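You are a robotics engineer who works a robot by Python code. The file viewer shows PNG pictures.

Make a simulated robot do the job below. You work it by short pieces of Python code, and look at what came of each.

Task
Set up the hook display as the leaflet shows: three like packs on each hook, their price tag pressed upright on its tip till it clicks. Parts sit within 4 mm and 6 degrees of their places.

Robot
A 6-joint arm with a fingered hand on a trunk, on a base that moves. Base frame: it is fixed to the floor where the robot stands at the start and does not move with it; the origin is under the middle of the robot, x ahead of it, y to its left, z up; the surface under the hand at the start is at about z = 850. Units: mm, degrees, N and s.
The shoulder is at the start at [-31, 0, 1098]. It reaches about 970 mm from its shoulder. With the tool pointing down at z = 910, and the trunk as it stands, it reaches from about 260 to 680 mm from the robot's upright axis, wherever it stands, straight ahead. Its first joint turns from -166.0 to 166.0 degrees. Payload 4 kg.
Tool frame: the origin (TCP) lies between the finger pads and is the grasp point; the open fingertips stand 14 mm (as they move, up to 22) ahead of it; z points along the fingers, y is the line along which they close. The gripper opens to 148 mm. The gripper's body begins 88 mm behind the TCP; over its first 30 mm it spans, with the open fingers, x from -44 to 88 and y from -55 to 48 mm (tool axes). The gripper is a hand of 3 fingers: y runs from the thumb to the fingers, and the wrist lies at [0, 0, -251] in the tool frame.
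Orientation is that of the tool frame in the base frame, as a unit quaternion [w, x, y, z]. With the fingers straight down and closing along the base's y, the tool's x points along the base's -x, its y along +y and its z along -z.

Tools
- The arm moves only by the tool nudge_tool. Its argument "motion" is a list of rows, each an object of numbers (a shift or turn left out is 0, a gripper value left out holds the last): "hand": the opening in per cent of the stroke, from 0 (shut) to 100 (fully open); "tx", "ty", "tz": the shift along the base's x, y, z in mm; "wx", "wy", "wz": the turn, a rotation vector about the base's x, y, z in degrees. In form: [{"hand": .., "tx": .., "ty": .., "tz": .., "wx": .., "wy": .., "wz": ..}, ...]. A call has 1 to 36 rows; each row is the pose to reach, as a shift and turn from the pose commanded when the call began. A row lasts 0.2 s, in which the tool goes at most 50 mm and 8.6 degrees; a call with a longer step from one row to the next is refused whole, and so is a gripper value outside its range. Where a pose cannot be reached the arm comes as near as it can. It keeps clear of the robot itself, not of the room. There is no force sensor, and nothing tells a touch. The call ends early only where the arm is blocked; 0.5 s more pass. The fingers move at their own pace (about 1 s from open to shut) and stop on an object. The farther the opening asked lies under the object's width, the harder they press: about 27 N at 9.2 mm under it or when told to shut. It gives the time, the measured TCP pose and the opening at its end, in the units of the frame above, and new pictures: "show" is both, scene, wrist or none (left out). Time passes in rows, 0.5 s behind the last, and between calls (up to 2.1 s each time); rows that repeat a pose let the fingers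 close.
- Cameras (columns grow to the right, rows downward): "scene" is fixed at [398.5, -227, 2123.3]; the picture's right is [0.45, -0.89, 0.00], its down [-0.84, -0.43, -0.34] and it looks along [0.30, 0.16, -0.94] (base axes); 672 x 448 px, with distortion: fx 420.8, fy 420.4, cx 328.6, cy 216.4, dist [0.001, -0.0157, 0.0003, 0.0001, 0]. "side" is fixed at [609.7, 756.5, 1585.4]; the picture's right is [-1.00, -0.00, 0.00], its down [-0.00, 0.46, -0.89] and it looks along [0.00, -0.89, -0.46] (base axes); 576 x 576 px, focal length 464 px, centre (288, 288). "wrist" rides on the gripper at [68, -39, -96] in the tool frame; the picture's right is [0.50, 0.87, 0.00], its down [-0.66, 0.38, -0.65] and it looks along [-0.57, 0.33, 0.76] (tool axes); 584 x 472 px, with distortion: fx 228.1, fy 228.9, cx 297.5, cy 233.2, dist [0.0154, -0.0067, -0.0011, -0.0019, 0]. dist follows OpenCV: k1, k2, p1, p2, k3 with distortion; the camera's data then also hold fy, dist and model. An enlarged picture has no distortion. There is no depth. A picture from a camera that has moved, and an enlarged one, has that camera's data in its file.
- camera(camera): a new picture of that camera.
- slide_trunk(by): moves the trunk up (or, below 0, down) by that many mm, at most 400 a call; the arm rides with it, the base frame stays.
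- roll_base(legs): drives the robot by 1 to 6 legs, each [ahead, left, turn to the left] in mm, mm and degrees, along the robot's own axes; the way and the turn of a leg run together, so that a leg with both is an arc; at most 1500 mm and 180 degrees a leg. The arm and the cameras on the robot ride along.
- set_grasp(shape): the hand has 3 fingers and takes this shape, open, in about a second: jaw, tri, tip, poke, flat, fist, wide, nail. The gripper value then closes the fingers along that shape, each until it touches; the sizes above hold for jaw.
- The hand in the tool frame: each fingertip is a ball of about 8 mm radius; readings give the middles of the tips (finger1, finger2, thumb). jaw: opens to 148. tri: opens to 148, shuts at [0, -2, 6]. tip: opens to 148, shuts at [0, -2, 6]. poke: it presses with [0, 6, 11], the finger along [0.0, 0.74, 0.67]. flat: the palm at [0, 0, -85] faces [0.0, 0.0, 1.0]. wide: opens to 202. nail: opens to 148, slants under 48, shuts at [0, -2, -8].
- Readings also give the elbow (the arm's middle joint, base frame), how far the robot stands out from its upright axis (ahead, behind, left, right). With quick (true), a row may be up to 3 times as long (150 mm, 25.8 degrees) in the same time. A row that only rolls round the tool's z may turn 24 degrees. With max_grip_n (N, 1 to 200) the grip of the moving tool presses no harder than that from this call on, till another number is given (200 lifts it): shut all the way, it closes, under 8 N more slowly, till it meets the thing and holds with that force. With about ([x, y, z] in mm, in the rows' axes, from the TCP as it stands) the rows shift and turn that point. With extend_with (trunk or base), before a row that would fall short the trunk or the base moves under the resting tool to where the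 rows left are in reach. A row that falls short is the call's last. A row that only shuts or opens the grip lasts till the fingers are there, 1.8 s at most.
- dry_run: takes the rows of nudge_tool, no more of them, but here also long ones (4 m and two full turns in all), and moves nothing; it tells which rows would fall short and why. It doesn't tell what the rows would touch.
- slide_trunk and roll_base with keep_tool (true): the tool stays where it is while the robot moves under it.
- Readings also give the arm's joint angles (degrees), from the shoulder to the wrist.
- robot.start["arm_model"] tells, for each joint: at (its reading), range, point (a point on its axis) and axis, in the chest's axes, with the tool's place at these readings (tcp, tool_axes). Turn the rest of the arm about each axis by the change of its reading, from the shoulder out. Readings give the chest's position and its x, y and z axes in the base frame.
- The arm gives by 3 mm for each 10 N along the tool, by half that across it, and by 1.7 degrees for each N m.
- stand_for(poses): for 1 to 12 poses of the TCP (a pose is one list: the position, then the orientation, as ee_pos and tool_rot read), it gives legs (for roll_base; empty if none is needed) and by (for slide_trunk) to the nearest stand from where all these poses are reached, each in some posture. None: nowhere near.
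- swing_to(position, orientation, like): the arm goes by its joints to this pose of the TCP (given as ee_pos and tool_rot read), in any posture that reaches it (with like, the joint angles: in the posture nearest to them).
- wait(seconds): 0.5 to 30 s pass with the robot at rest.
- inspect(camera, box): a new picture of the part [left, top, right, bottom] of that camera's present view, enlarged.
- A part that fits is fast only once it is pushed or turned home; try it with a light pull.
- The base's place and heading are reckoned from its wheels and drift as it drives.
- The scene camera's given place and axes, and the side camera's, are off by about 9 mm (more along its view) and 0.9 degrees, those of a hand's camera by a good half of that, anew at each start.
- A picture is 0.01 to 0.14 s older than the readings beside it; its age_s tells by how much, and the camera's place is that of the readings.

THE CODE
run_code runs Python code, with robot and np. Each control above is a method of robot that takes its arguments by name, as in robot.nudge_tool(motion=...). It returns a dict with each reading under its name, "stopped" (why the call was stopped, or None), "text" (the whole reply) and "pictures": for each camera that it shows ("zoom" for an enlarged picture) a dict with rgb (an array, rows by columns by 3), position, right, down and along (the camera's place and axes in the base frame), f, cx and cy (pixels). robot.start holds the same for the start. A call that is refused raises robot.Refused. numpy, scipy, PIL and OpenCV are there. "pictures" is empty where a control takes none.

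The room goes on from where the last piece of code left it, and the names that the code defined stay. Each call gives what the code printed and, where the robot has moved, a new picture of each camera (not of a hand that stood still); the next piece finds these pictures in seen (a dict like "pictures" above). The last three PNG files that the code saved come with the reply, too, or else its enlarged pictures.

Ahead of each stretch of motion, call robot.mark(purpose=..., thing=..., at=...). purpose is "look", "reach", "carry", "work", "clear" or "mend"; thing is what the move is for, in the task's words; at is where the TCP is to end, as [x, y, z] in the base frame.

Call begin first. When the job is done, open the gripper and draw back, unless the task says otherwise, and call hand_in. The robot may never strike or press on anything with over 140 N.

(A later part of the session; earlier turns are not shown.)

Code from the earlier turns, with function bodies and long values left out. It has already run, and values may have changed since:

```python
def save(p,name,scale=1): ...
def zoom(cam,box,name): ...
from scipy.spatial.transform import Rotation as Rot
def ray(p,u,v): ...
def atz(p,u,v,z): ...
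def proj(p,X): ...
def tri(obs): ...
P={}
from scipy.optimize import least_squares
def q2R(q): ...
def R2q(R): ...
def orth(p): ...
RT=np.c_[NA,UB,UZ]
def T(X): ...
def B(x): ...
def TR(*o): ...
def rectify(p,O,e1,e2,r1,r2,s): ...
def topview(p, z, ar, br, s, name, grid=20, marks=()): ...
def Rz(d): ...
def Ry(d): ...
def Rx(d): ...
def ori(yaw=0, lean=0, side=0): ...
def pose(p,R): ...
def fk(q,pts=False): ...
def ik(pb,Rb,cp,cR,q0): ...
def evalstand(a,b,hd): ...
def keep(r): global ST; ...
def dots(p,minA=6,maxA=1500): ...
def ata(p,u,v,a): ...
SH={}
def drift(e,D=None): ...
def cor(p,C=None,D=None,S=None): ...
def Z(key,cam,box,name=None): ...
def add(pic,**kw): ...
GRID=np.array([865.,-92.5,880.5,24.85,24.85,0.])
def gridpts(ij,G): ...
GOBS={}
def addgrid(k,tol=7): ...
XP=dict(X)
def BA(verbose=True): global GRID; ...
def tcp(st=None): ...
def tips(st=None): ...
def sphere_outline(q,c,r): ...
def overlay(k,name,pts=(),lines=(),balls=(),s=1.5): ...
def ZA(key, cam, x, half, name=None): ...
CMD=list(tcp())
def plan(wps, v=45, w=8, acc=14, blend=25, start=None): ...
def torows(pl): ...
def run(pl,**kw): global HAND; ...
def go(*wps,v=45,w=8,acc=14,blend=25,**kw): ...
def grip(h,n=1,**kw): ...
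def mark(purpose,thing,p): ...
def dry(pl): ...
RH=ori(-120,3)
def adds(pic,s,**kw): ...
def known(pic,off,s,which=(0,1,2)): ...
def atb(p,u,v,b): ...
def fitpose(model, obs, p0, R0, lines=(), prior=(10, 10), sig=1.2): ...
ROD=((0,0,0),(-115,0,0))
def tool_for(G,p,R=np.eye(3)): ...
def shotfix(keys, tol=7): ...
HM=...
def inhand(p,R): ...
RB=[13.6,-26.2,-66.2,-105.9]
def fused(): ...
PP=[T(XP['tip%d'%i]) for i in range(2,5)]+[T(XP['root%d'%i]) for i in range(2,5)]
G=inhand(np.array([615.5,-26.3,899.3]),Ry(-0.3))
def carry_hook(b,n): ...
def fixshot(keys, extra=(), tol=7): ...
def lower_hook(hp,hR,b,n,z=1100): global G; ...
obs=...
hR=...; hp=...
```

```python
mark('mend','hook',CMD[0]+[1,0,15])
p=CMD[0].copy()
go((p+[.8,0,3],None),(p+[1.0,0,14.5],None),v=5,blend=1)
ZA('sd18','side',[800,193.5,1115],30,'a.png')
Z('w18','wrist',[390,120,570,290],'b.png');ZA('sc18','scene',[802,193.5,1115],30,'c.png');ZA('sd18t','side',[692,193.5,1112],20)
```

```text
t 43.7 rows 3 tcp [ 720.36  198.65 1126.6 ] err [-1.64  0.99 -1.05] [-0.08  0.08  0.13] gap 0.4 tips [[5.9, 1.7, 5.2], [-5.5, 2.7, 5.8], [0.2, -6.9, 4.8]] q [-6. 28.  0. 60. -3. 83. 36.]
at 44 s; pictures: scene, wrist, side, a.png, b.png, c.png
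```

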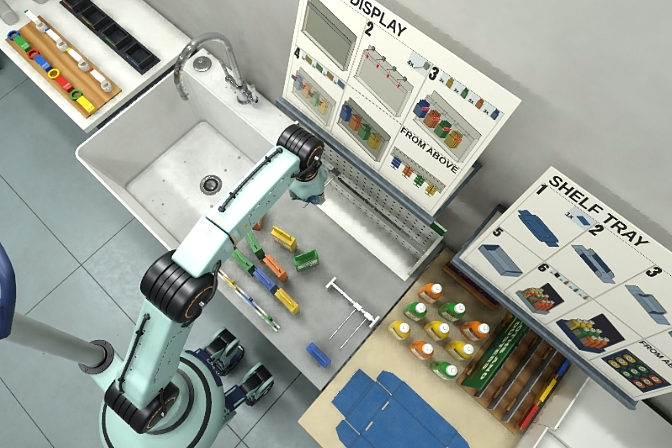

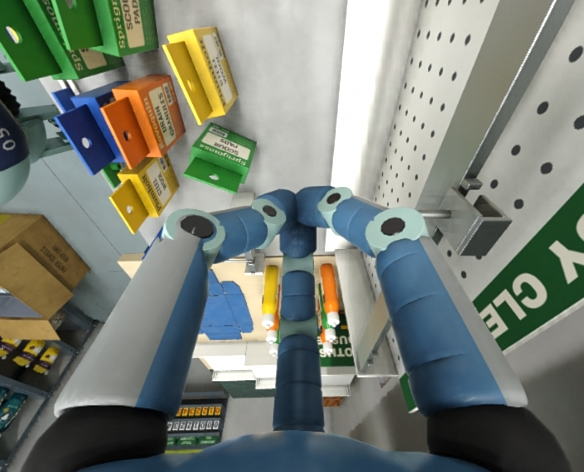

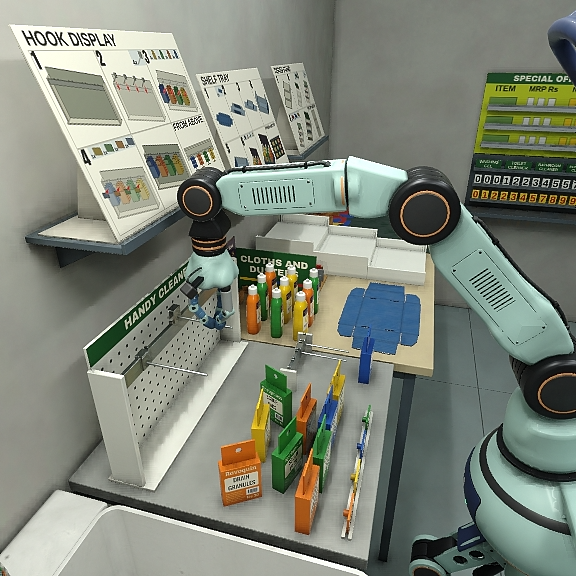

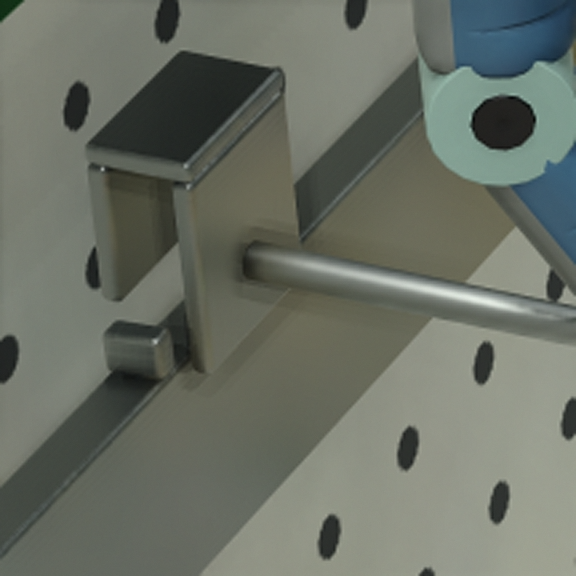

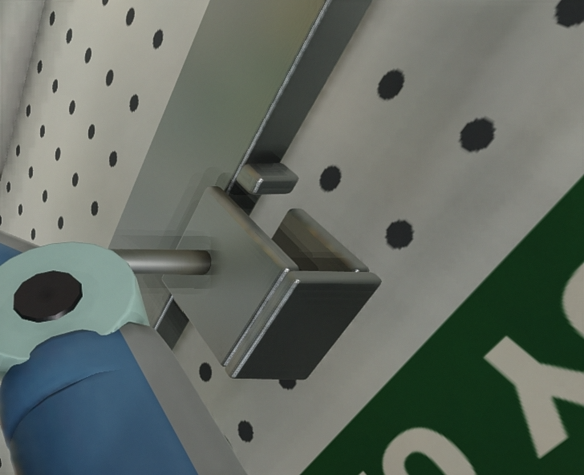

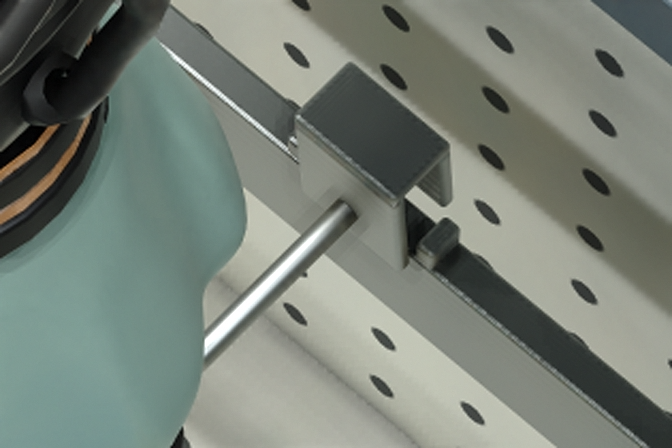

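```python
Z('w18b','wrist',[370,10,584,230]);fixshot(['w18b'],[('w18',277,180,T(XP['p3']))])
obs=dict(root=[('sd18',249,260),('w18',208,263),('sc18',347,210)],FL=[('sd18',187,166),('w18',294,281),('sc18',298,117)],BL=[('sd18',88,149),('w18',380,281),('sc18',350,63)],BR=[('sd18',184,52),('w18',307,378),('sc18',448,146)],FR=[('sd18',279,70),('w18',232,376),('sc18',394,198)],FLb=[('sd18',207,371),('w18',213,187)])
for k,o in obs.items(): print(k,*TR(*o))
hp,hR=fitpose(HM,obs,np.array([804,193,1115.]),Ry(-1),lines=[('sc18',210,350)+ROD,('w18',135,261)+ROD,('sd18',560,321)+ROD])
for k,x in dict(frontbottom_in=(2.6,0,-10),backbottom_in=(11.4,0,0),tip=(-115,0,0),grip=(-84,0,0)).items(): print(k,hp+hR@np.array(x))
ZA('sd18t','side',[692,193.5,1112],20,'a.png');ZA('sc18t','scene',[692,193.5,1112],20,'b.png')
```

```text
w18b 36 [-0.17  0.4 ]
shot [-0.98  0.33 -0.94 -0.08 -0.01 -0.09] rms 0.5985240771864896
root [ 804.89  192.97 1117.97] [0.34 0.48 0.61]
FL [ 804.66  204.6  1137.69] [0.29 0.28 0.09]
BL [ 818.02  204.74 1138.27] [0.22 0.24 0.09]
BR [ 817.45  181.79 1139.32] [0.08 0.35 0.29]
FR [ 804.1   182.11 1138.76] [0.22 0.1  0.13]
FLb [ 806.41  204.04 1108.12] [0.11 0.11]
fit [ 805.22  192.83 1118.19] rot [-1.49 -3.25 -0.52] rms 1.7011273149921877 sd [0.1  0.12 0.1  0.37 0.26 0.3 ]
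frontbottom_in [ 808.38  192.55 1108.36]
backbottom_in [ 816.6   192.74 1118.84]
tip [ 690.41  193.78 1111.66]
grip [ 721.36  193.53 1113.42]
at 44 s; pictures: a.png, b.png
```

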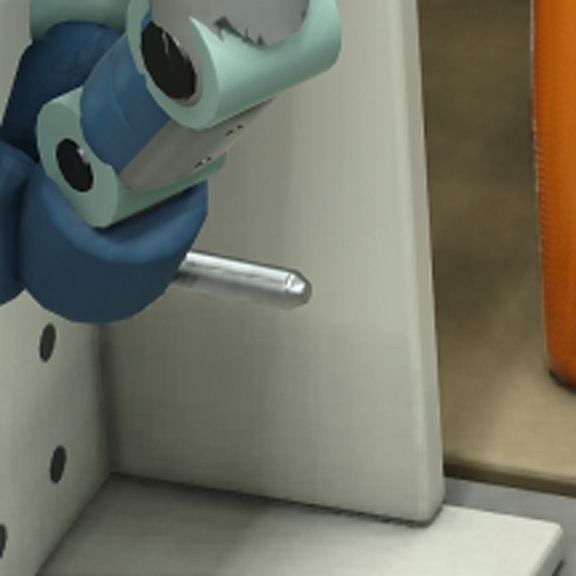

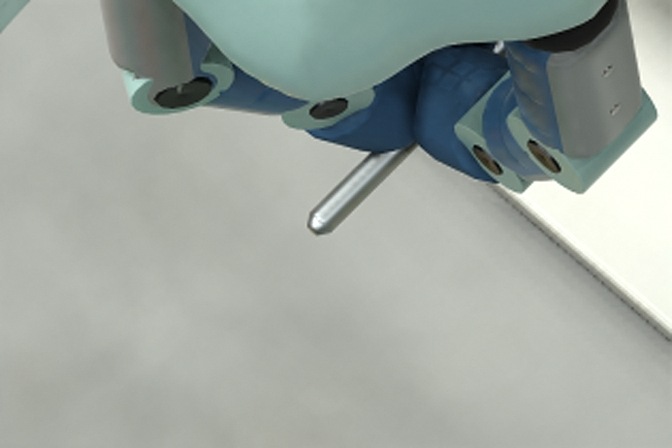

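```python
obs['tip']=[('sd18t',309,289),('sc18t',316,229)]
print(TR(*obs['tip']))
hp,hR=fitpose(HM,obs,hp,hR,lines=[('sc18',210,350)+ROD,('w18',135,261)+ROD,('sd18',560,321)+ROD])
G=inhand(hp,hR);b=193.5
Rk=Ry(-.5)
a0=804.4
print(tool_for(G,[a0,b,1118],Rk),CMD[0])
mark('carry','hook',tool_for(G,[a0,b,1091],Rk)[0])
go(tool_for(G,[a0-.3,b,1117.5],Rk),tool_for(G,[a0,b,1113],Rk),tool_for(G,[a0,b,1105],Rk),v=4,w=2,blend=1)
ZA('sd19','side',[800,b,1110],30,'a.png')
Z('w19','wrist',[390,120,570,290],'b.png');ZA('sc19','scene',[802,b,1110],30,'c.png')
```

```text
(array([ 688.64,  194.76, 1113.12]), array([0.01, 0.01]))
fit [ 805.07  192.94 1118.23] rot [-1.29 -3.03 -0.42] rms 2.755150935514046 sd [0.11 0.13 0.11 0.35 0.12 0.16]
(array([ 721.78,  197.36, 1131.17]), array([[ 0.5 ,  0.86, -0.03],
       [ 0.86, -0.5 , -0.02],
       [-0.03, -0.01, -1.  ]])) [ 721.99  197.66 1127.65]
t 45.0 rows 5 tcp [ 722.19  197.29 1118.5 ] err [ 0.4  -0.07  0.33] [-0.39  0.04  0.18] gap 0.4 tips [[5.9, 1.7, 5.2], [-5.5, 2.7, 5.8], [0.0, -6.5, 5.6]] q [-5. 30.  0. 58. -2. 85. 35.]
at 45 s; pictures: scene, wrist, side, a.png, b.png, c.png
```

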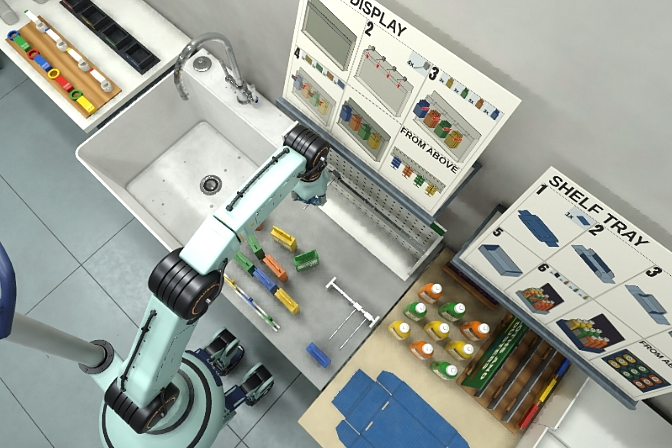

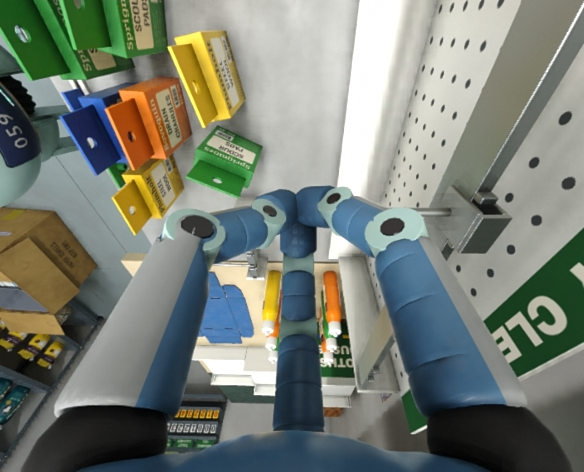

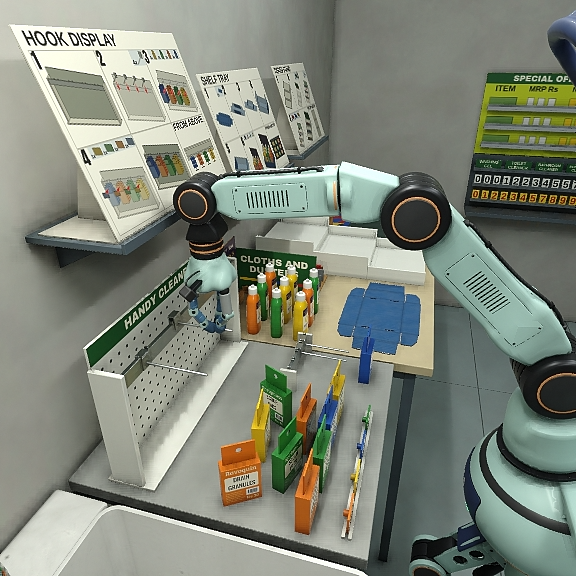

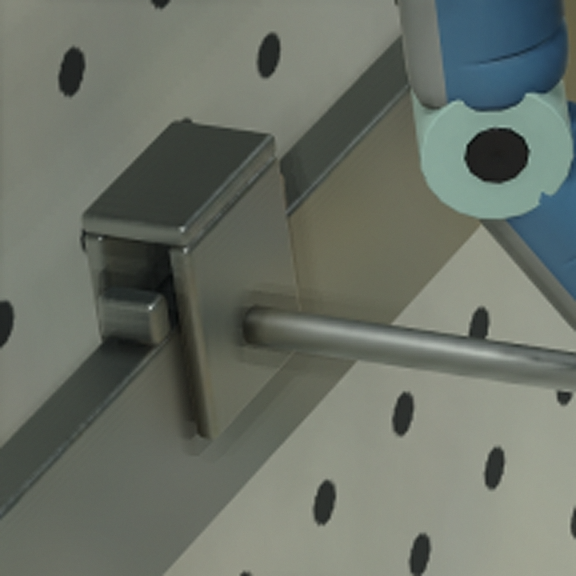

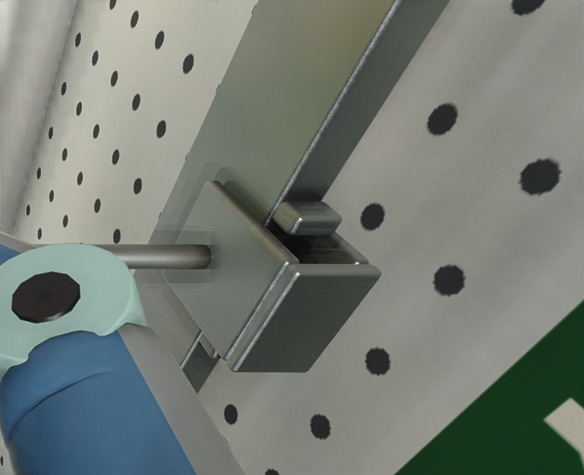

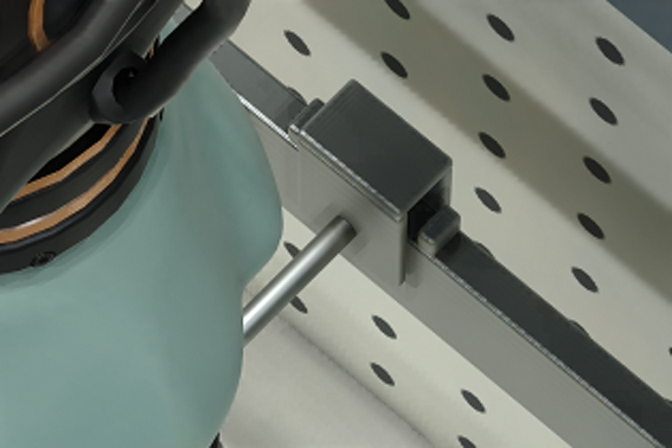

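```python
obs=dict(root=[('sd19',249,327),('sc19',346,227)],FL=[('sd19',185,231),('sc19',300,133)],BL=[('sd19',85,216),('sc19',353,80)],BR=[('sd19',175,122),('sc19',449,160)],FR=[('sd19',272,136),('sc19',397,213)],FLb=[('sd19',213,437)])
hp,hR=fitpose(HM,obs,np.array([805,193,1105.]),np.eye(3),lines=[('sc19',248,327)+ROD,('sd19',570,372)+ROD])
d=np.array([0,b-hp[1],1090.8-hp[2]]);print(d)
if abs(d[1])<1.8:
    go((CMD[0]+[0,d[1],d[2]*.3],None),(CMD[0]+d,None),v=4,blend=1)
    ZA('sd20','side',[800,b,1105],30,'a.png');Z('w20','wrist',[390,120,570,290],'b.png');ZA('sc20','scene',[802,b,1105],30,'c.png')
```

```text
fit [ 805.72  193.72 1104.17] rot [-0.66 -0.38  0.53] rms 1.8124528863419065 sd [0.12 0.18 0.12 0.49 0.28 0.33]
[  0.    -0.22 -13.37]
t 46.2 rows 4 tcp [ 721.05  197.28 1104.  ] err [-0.74  0.14 -0.8 ] [-0.48 -0.03  0.19] gap 0.4 tips [[5.9, 1.7, 5.2], [-5.5, 2.7, 5.8], [0.0, -6.5, 5.6]] q [-5. 30.  0. 60. -2. 83. 35.]
at 46 s; pictures: scene, wrist, side, a.png, b.png, c.png
```

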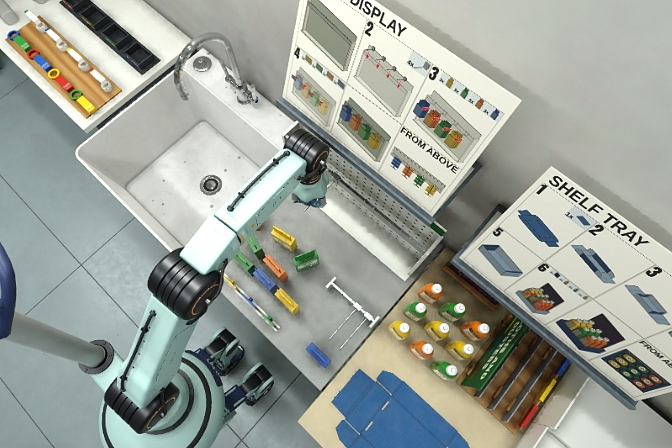

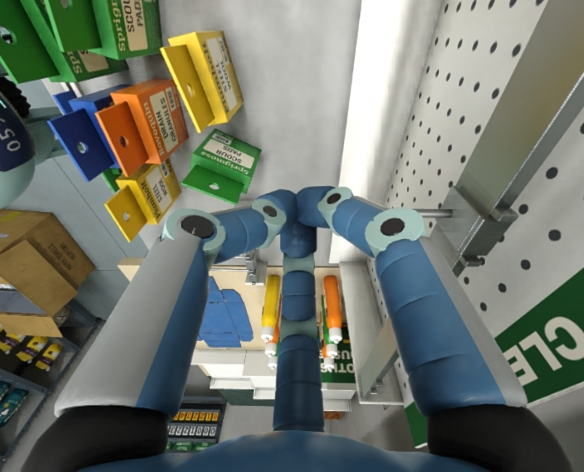

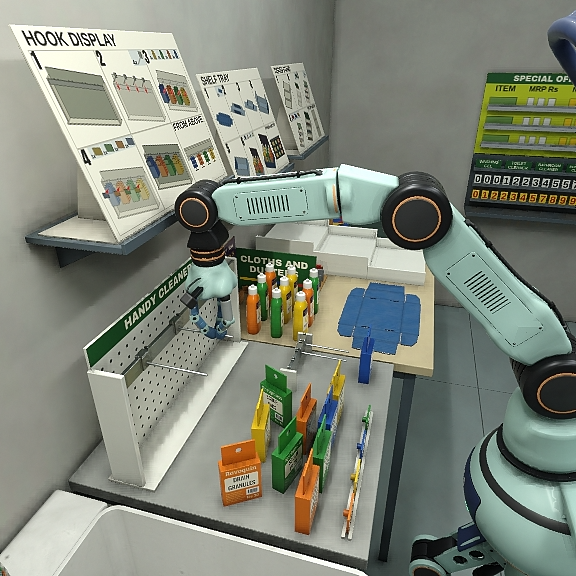

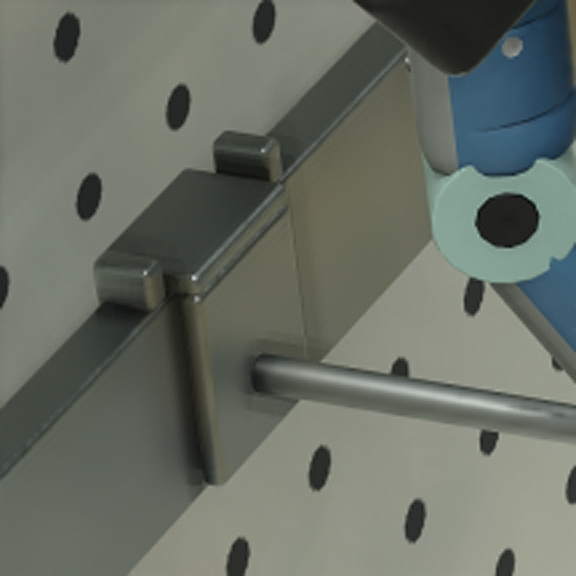

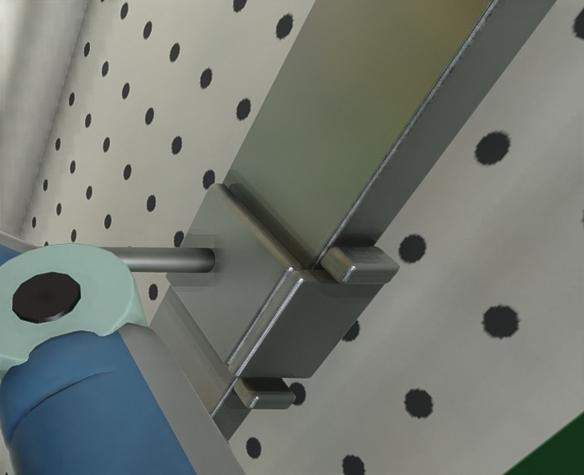

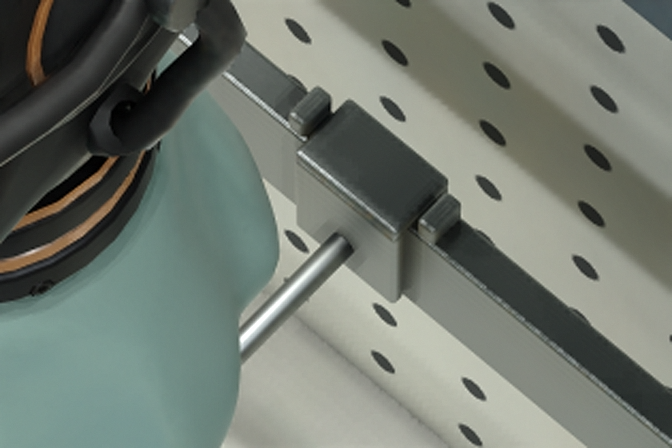

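```python
def next_hook(i,n):
    mark('clear','hook',CMD[0]+[0,0,40])
    grip(16,n=2)
    p0=CMD[0].copy();p=np.array([531,RB[i]+1.2,901.6])
    mark('reach','hook',p)
    go((p0+[-3,0,35],None,16,20),((p0+p)/2*[1,1,0]+[0,0,1110],RH,16),(p+[4,4,130],RH,16),(p+[0,0,45],RH,14),(p+[0,0,8],RH,13,16),(p,RH,12,4),blend=40)
    f=fused();print('fused',f)
    Z('w%d'%n,'wrist',[220,130,540,330]);overlay('w%d'%n,'b.png',pts=PP)
    return f
f=next_hook(2,21)
ZA('sd21','side',[750,193,1095],70,'a.png');ZA('sc21','scene',[750,193,1095],55,'c.png')
```

```text
t 47.4 rows 2 tcp [ 721.05  197.28 1104.  ] err [-0.74  0.14 -0.8 ] [-0.48 -0.03  0.19] gap 22.6 tips [[16.3, 9.6, 6.2], [-17.4, 10.5, 5.8], [-0.6, -19.4, 5.5]] q [-5. 30.  0. 60. -2. 83. 35.]
t 51.3 rows 18 tcp [530.77 -65.11 899.3 ] err [-0.23 -0.11 -2.3 ] [-0.21  0.09  0.03] gap 17.6 tips [[14.7, 7.5, 6.3], [-15.3, 8.2, 6.1], [-0.2, -16.1, 5.8]] q [ 30.  22.   0. 114.  10.  34.  -7.]
read-CMD [-0.23 -0.11 -2.3 ] cam-CMD [-0.3  -1.3  -0.88]
fused [530.73 -65.7  900.01]
at 51 s; pictures: scene, wrist, side, b.png, a.png, c.png
```

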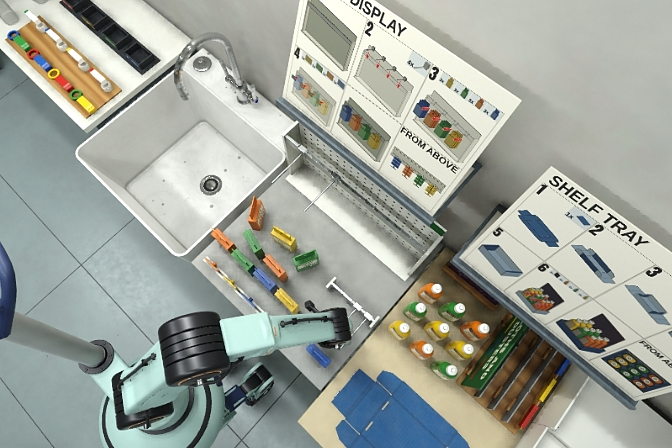

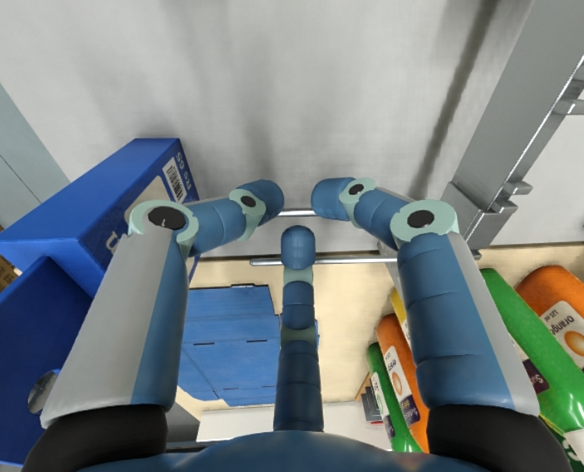

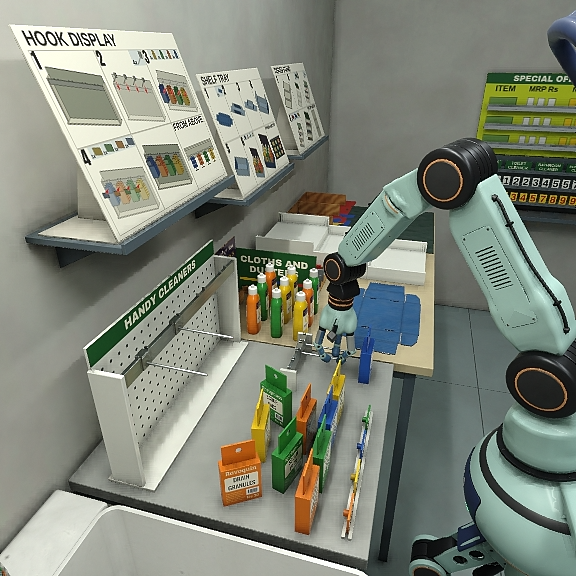

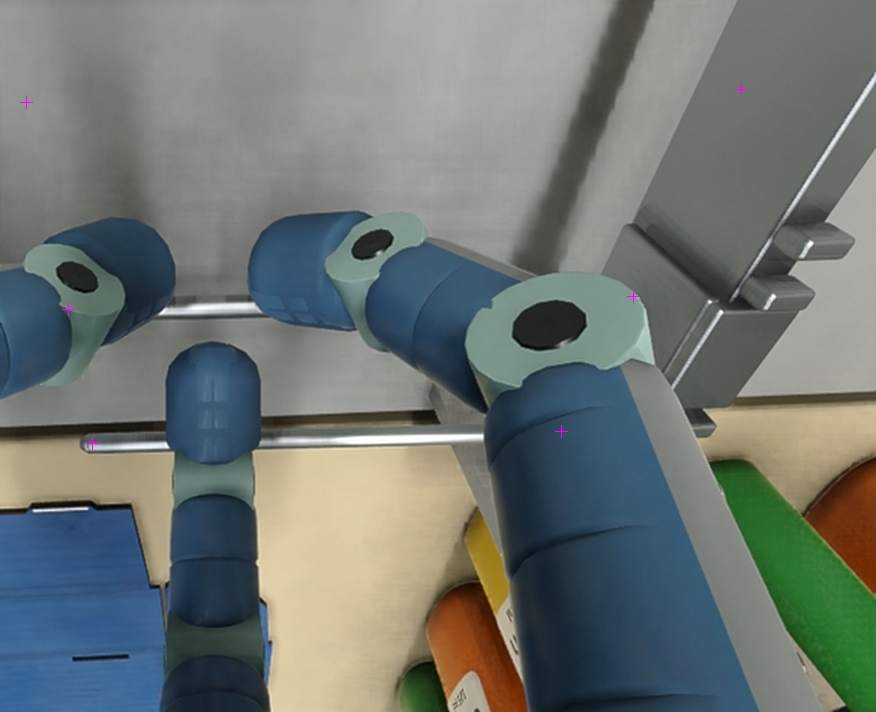

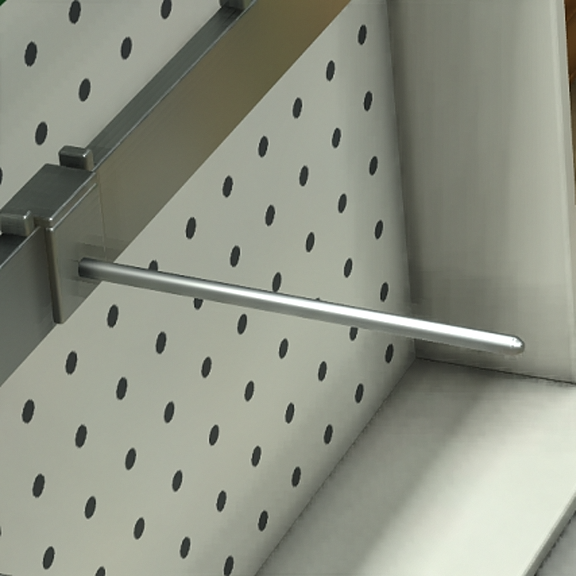

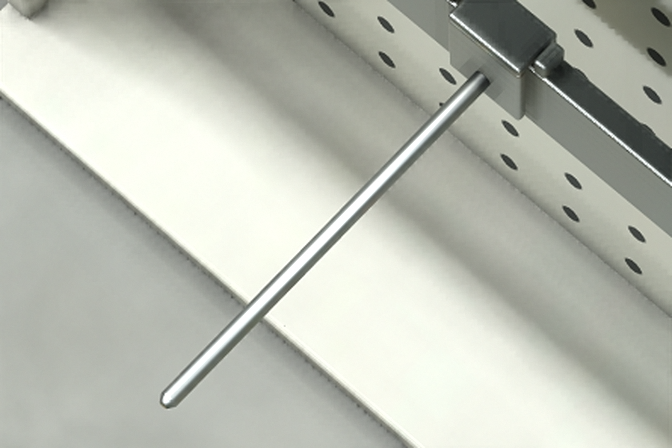

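```python
print('hook2 tip',TR(('sd21',520,346),('sc21',166,403)),'root',TR(('sd21',82,266),('sc21',484,80)))
grip(0,n=3,max_grip_n=20)
ZA('sd22a','side',[560,-66,895],70);overlay('sd22a','c.png',pts=PP)
mark('carry','hook',[722,75,1104])
go((CMD[0]+[0,0,10],RH,0),v=4)
ZA('sd22','side',[560,-66,895],70);overlay('sd22','a.png',pts=PP)
Z('w22','wrist',[220,130,540,330]);overlay('w22','b.png',pts=PP)
```

```text
hook2 tip (array([ 689.44,  193.21, 1088.94]), array([0.24, 0.24])) root (array([ 805.08,  193.06, 1091.7 ]), array([0.48, 0.48]))
t 52.8 rows 3 tcp [530.51 -63.83 900.9 ] err [-0.49  1.17 -0.7 ] [-0.21  0.09  0.03] gap 0.4 tips [[6.4, 3.8, 5.3], [-5.2, 3.1, 4.1], [0.8, -4.6, 5.3]] q [ 30.  22.   0. 114.  10.  35.  -7.]
t 53.9 rows 3 tcp [529.65 -63.34 909.9 ] err [-1.35  1.66 -1.7 ] [-0.19  0.25  0.03] gap 0.1 tips [[6.4, 3.8, 5.3], [-4.7, 3.4, 4.0], [0.8, -4.6, 5.3]] q [ 30.  21.   0. 113.   9.  36.  -7.]
at 54 s; pictures: scene, wrist, side, c.png, a.png, b.png
```

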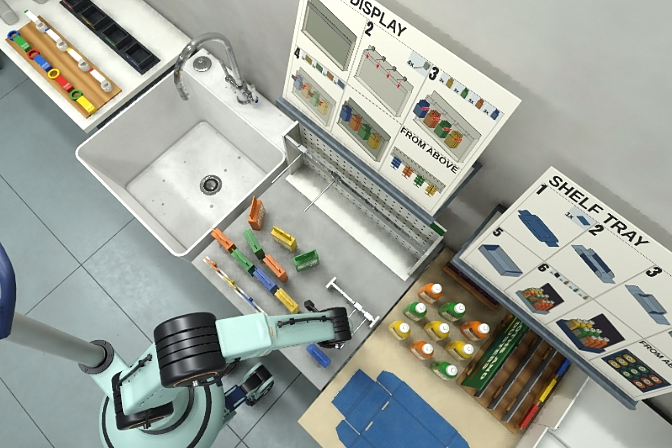

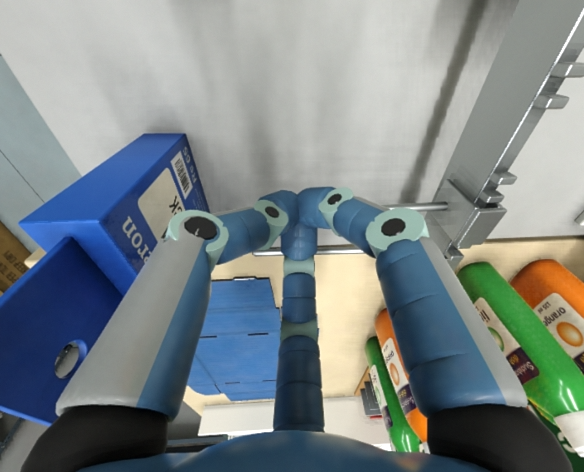

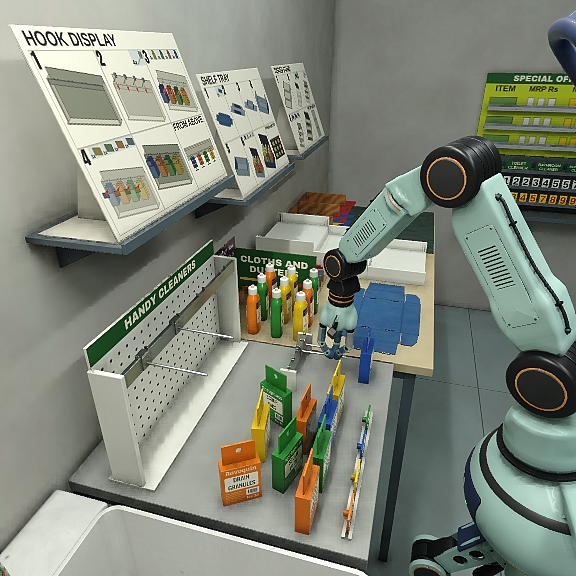

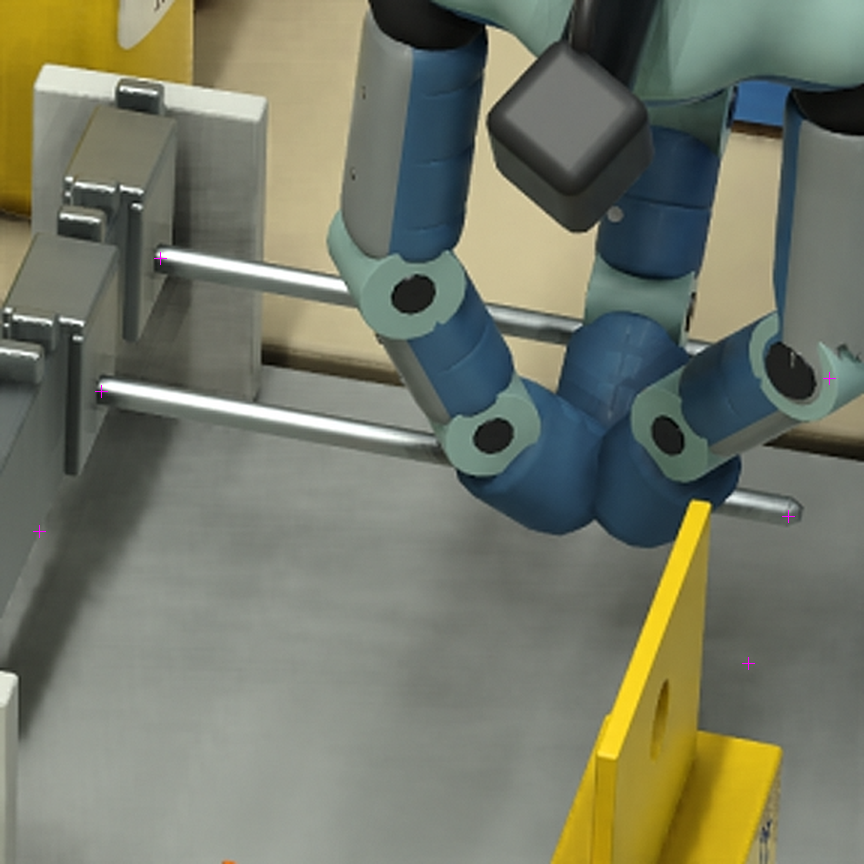

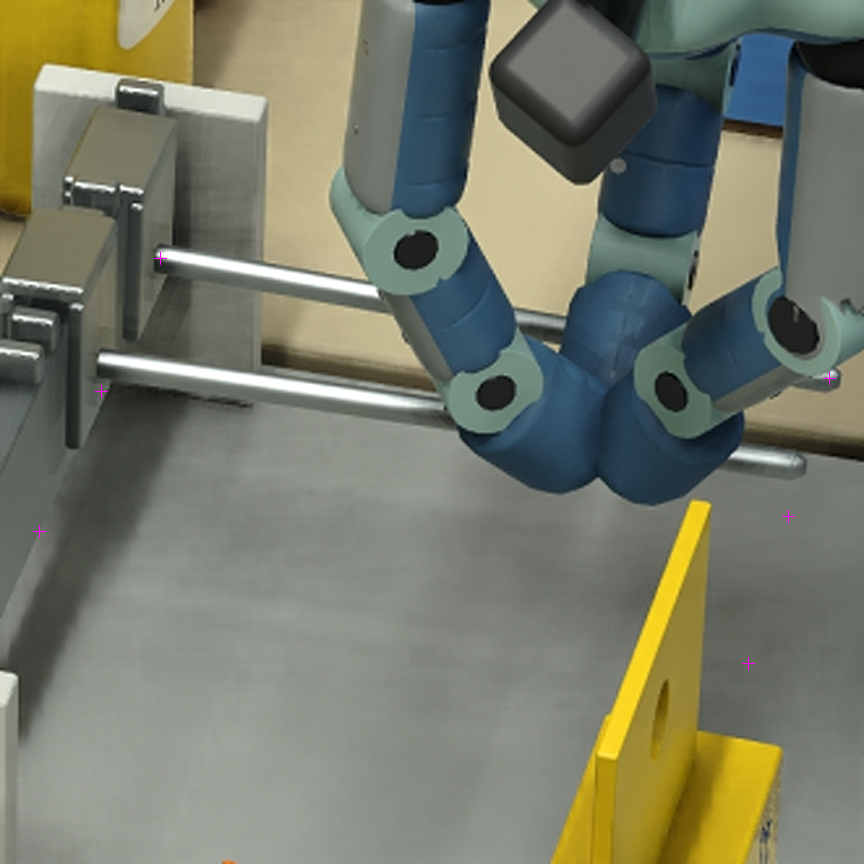

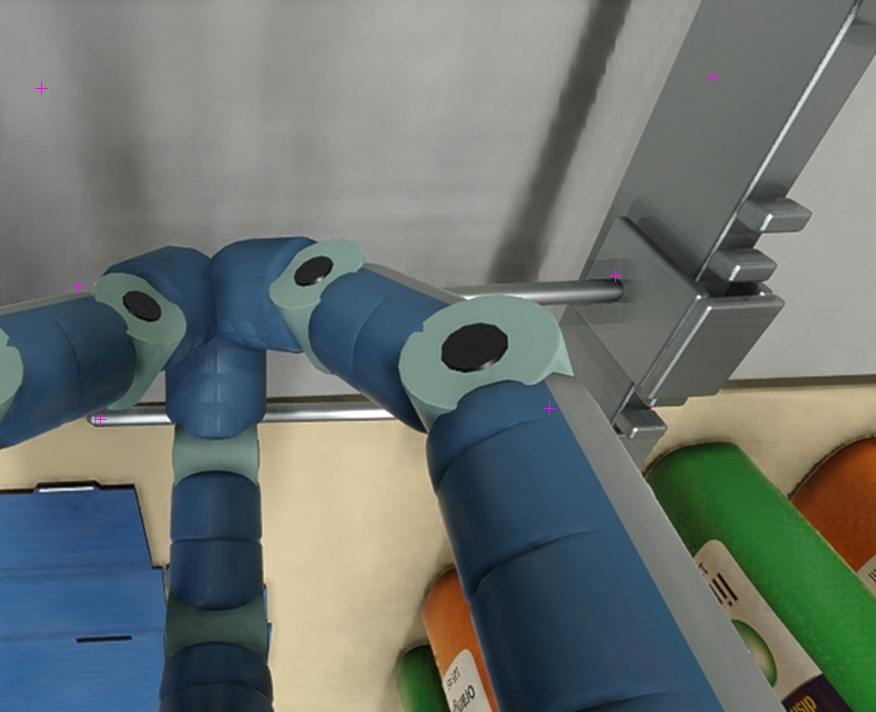

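```python
G=inhand(np.array([615.5,-66.3,899.3]),Ry(-0.5));print(G[0])
def carry_hook(b,n):
    pt,Rt=tool_for(G,[803,b,1127]);p=CMD[0].copy();R1=Ry(-1)@CMD[1]
    go((p+[0,0,8],R1,0,6),(p+[0,0,25],R1,0,10),(p+[15,5,120],None,0,30),([pt[0]-45,pt[1]-(pt[1]-p[1])*.15,pt[2]+12],Rt,0),(pt+[-3,0,8],Rt,0,15),(pt,Rt,0,5),v=35,acc=8,blend=50)
    fused()
    ZA('sd%d'%n,'side',[797,b,1122],34,'a.png')
    Z('w%d'%n,'wrist',[390,120,570,290],'b.png');ZA('sc%d'%n,'scene',[802,b,1122],32,'c.png');Z('w%db'%n,'wrist',[370,10,584,230]);ZA('sd%dt'%n,'side',[688,b,1126],20)
carry_hook(73.5,23)
```

```text
[40.74 73.17 16.71]
t 58.3 rows 20 tcp [ 717.12   75.42 1138.1 ] err [-1.49  0.62 -1.94] [-0.41  0.02  0.39] gap 0.1 tips [[6.4, 4.0, 5.6], [-4.7, 3.4, 4.0], [0.8, -4.6, 5.3]] q [ 8. 26.  0. 60.  1. 82. 21.]
read-CMD [-1.49  0.62 -1.94] cam-CMD [-0.57 -1.16 -1.58]
at 58 s; pictures: scene, wrist, side, a.png, b.png, c.png
```

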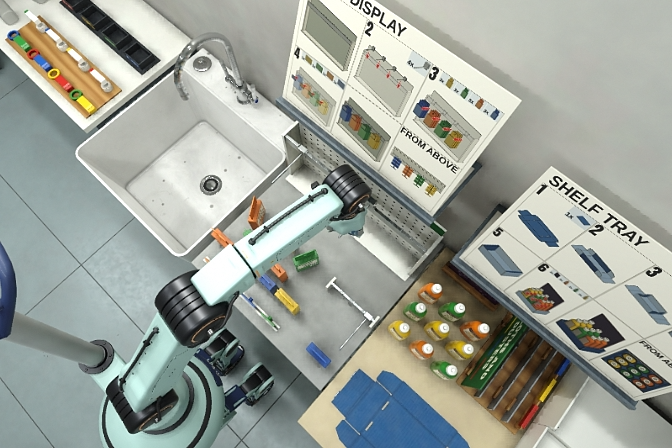

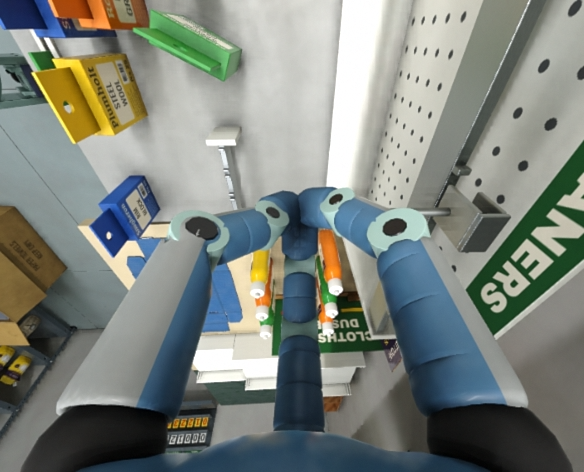

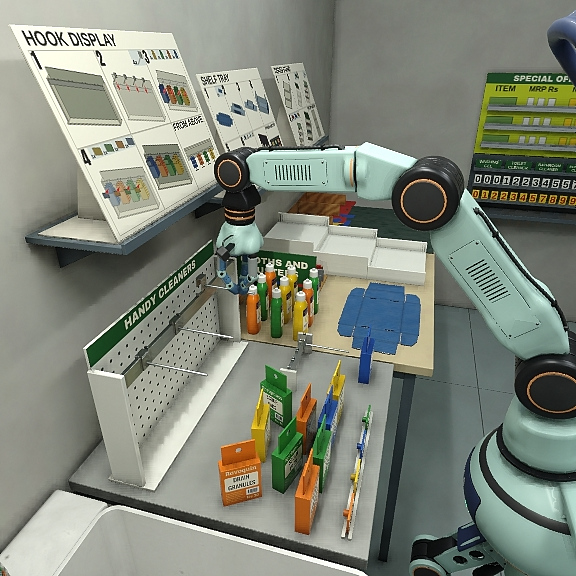

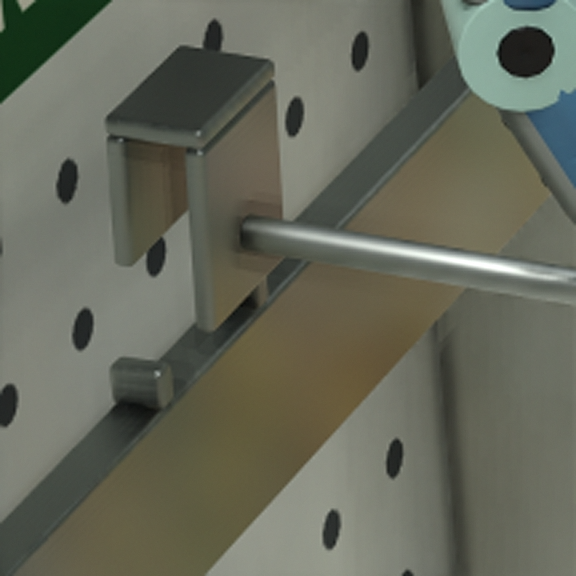

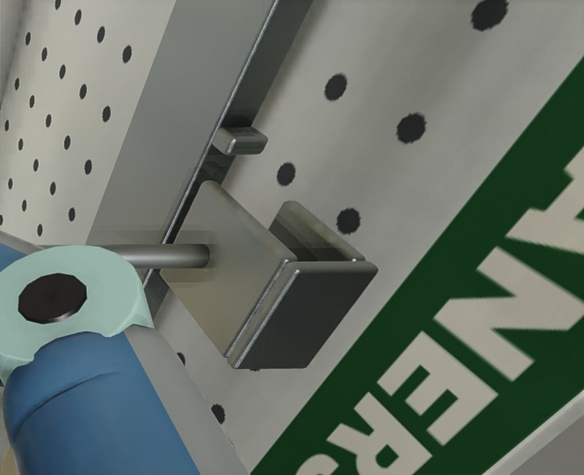

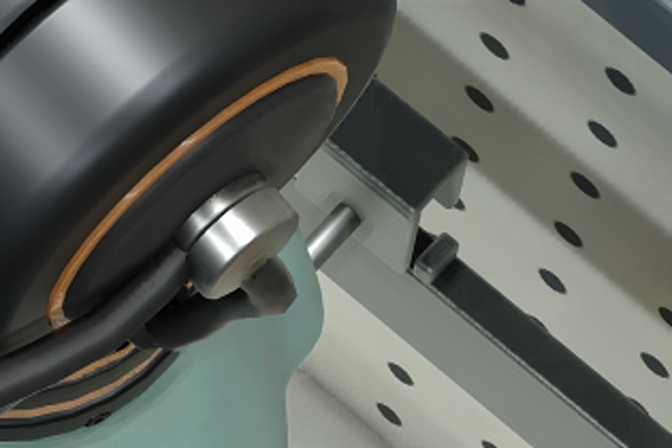

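```python
fixshot(['w23b'],[('w23',247,141,T(XP['p5']))])
obs=dict(root=[('sd23',245,233),('w23',207,256),('sc23',349,212)],FL=[('sd23',198,133),('w23',297,270)],BL=[('sd23',108,121),('w23',377,269)],BR=[('sd23',183,46),('w23',308,368),('sc23',467,155)],FR=[('sd23',271,62),('w23',235,367),('sc23',414,207)],FLb=[('sd23',212,329),('w23',206,181)])
for k,o in obs.items(): print(k,*TR(*o))
hp,hR=fitpose(HM,obs,np.array([803,73,1127.]),Ry(-1),lines=[('sc23',313,256)+ROD,('w23',110,254)+ROD,('sd23',565,286)+ROD])
ZA('sd23t','side',[688,73.5,1122],20,'a.png');ZA('sc23t','scene',[688,73.5,1122],20,'b.png')
```

```text
w23b 37 [-0.47 -1.28]
shot [-0.09  0.47 -1.45  0.03 -0.02  0.  ] rms 0.49836286193778395
root [ 803.27   71.97 1128.99] [0.3  0.53 0.48]
FL [ 803.39   82.76 1148.87] [0.14 0.14]
BL [ 816.62   82.96 1149.24] [0.11 0.11]
BR [ 816.21   60.32 1150.15] [0.16 0.38 0.29]
FR [ 803.03   60.58 1149.49] [0.12 0.29 0.33]
FLb [ 803.86   83.38 1119.55] [0.03 0.03]
fit [ 803.51   71.61 1129.18] rot [-0.72 -2.61 -0.17] rms 1.8432928974176839 sd [0.12 0.17 0.11 0.48 0.31 0.41]
at 58 s; pictures: a.png, b.png
```

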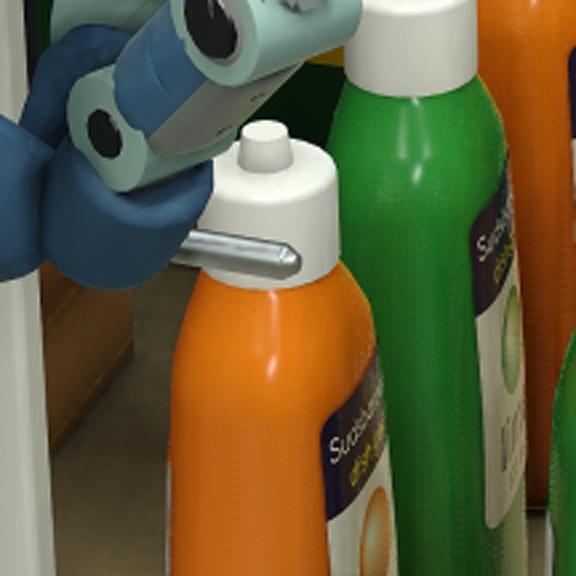

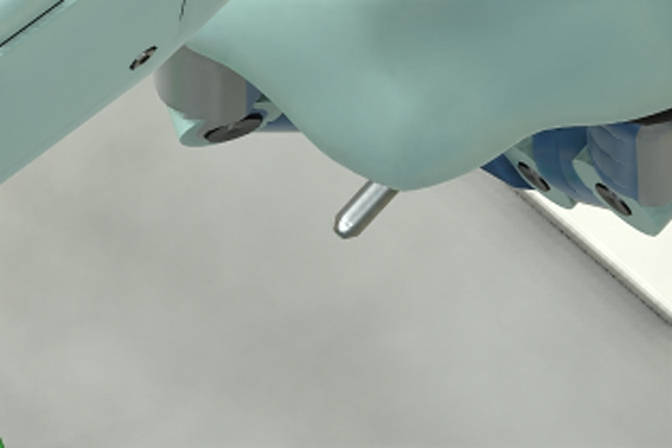

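```python
HM['tip']=(-116,0,0)
obs['tip']=[('sd23t',299,261),('sc23t',343,232)];print(TR(*obs['tip']))
hp,hR=fitpose(HM,obs,hp,hR,lines=[('sc23',313,256)+ROD,('w23',110,254)+ROD,('sd23',565,286)+ROD])
def pre_hook(hp,hR,b,n):
    global G
    G=inhand(hp,hR);Rk=Ry(-.4)
    go(tool_for(G,[803.3,b,1124],Rk),tool_for(G,[803.8,b,1116],Rk),tool_for(G,[804.7,b,1113],Rk),v=4,w=1.5,blend=1)
    ZA('sd%d'%n,'side',[800,b,1115],30,'a.png')
    Z('w%d'%n,'wrist',[390,120,570,290],'b.png');ZA('sc%d'%n,'scene',[802,b,1115],30,'c.png');Z('w%db'%n,'wrist',[370,10,584,230])
pre_hook(hp,hR,73.5,24)
```

```text
(array([ 687.  ,   71.09, 1124.83]), array([0.03, 0.03]))
fit [ 803.3    71.82 1129.3 ] rot [-0.11 -2.29  0.4 ] rms 1.9259901647096844 sd [0.1  0.14 0.11 0.39 0.13 0.19]
t 59.7 rows 5 tcp [ 719.74   78.32 1124.6 ] err [-0.69  1.28 -1.93] [-0.2  -0.19  0.29] gap 0.1 tips [[6.4, 4.0, 5.6], [-4.7, 3.4, 4.0], [0.8, -4.6, 5.3]] q [ 8. 28.  0. 59.  1. 83. 22.]
at 60 s; pictures: scene, wrist, side, a.png, b.png, c.png
```

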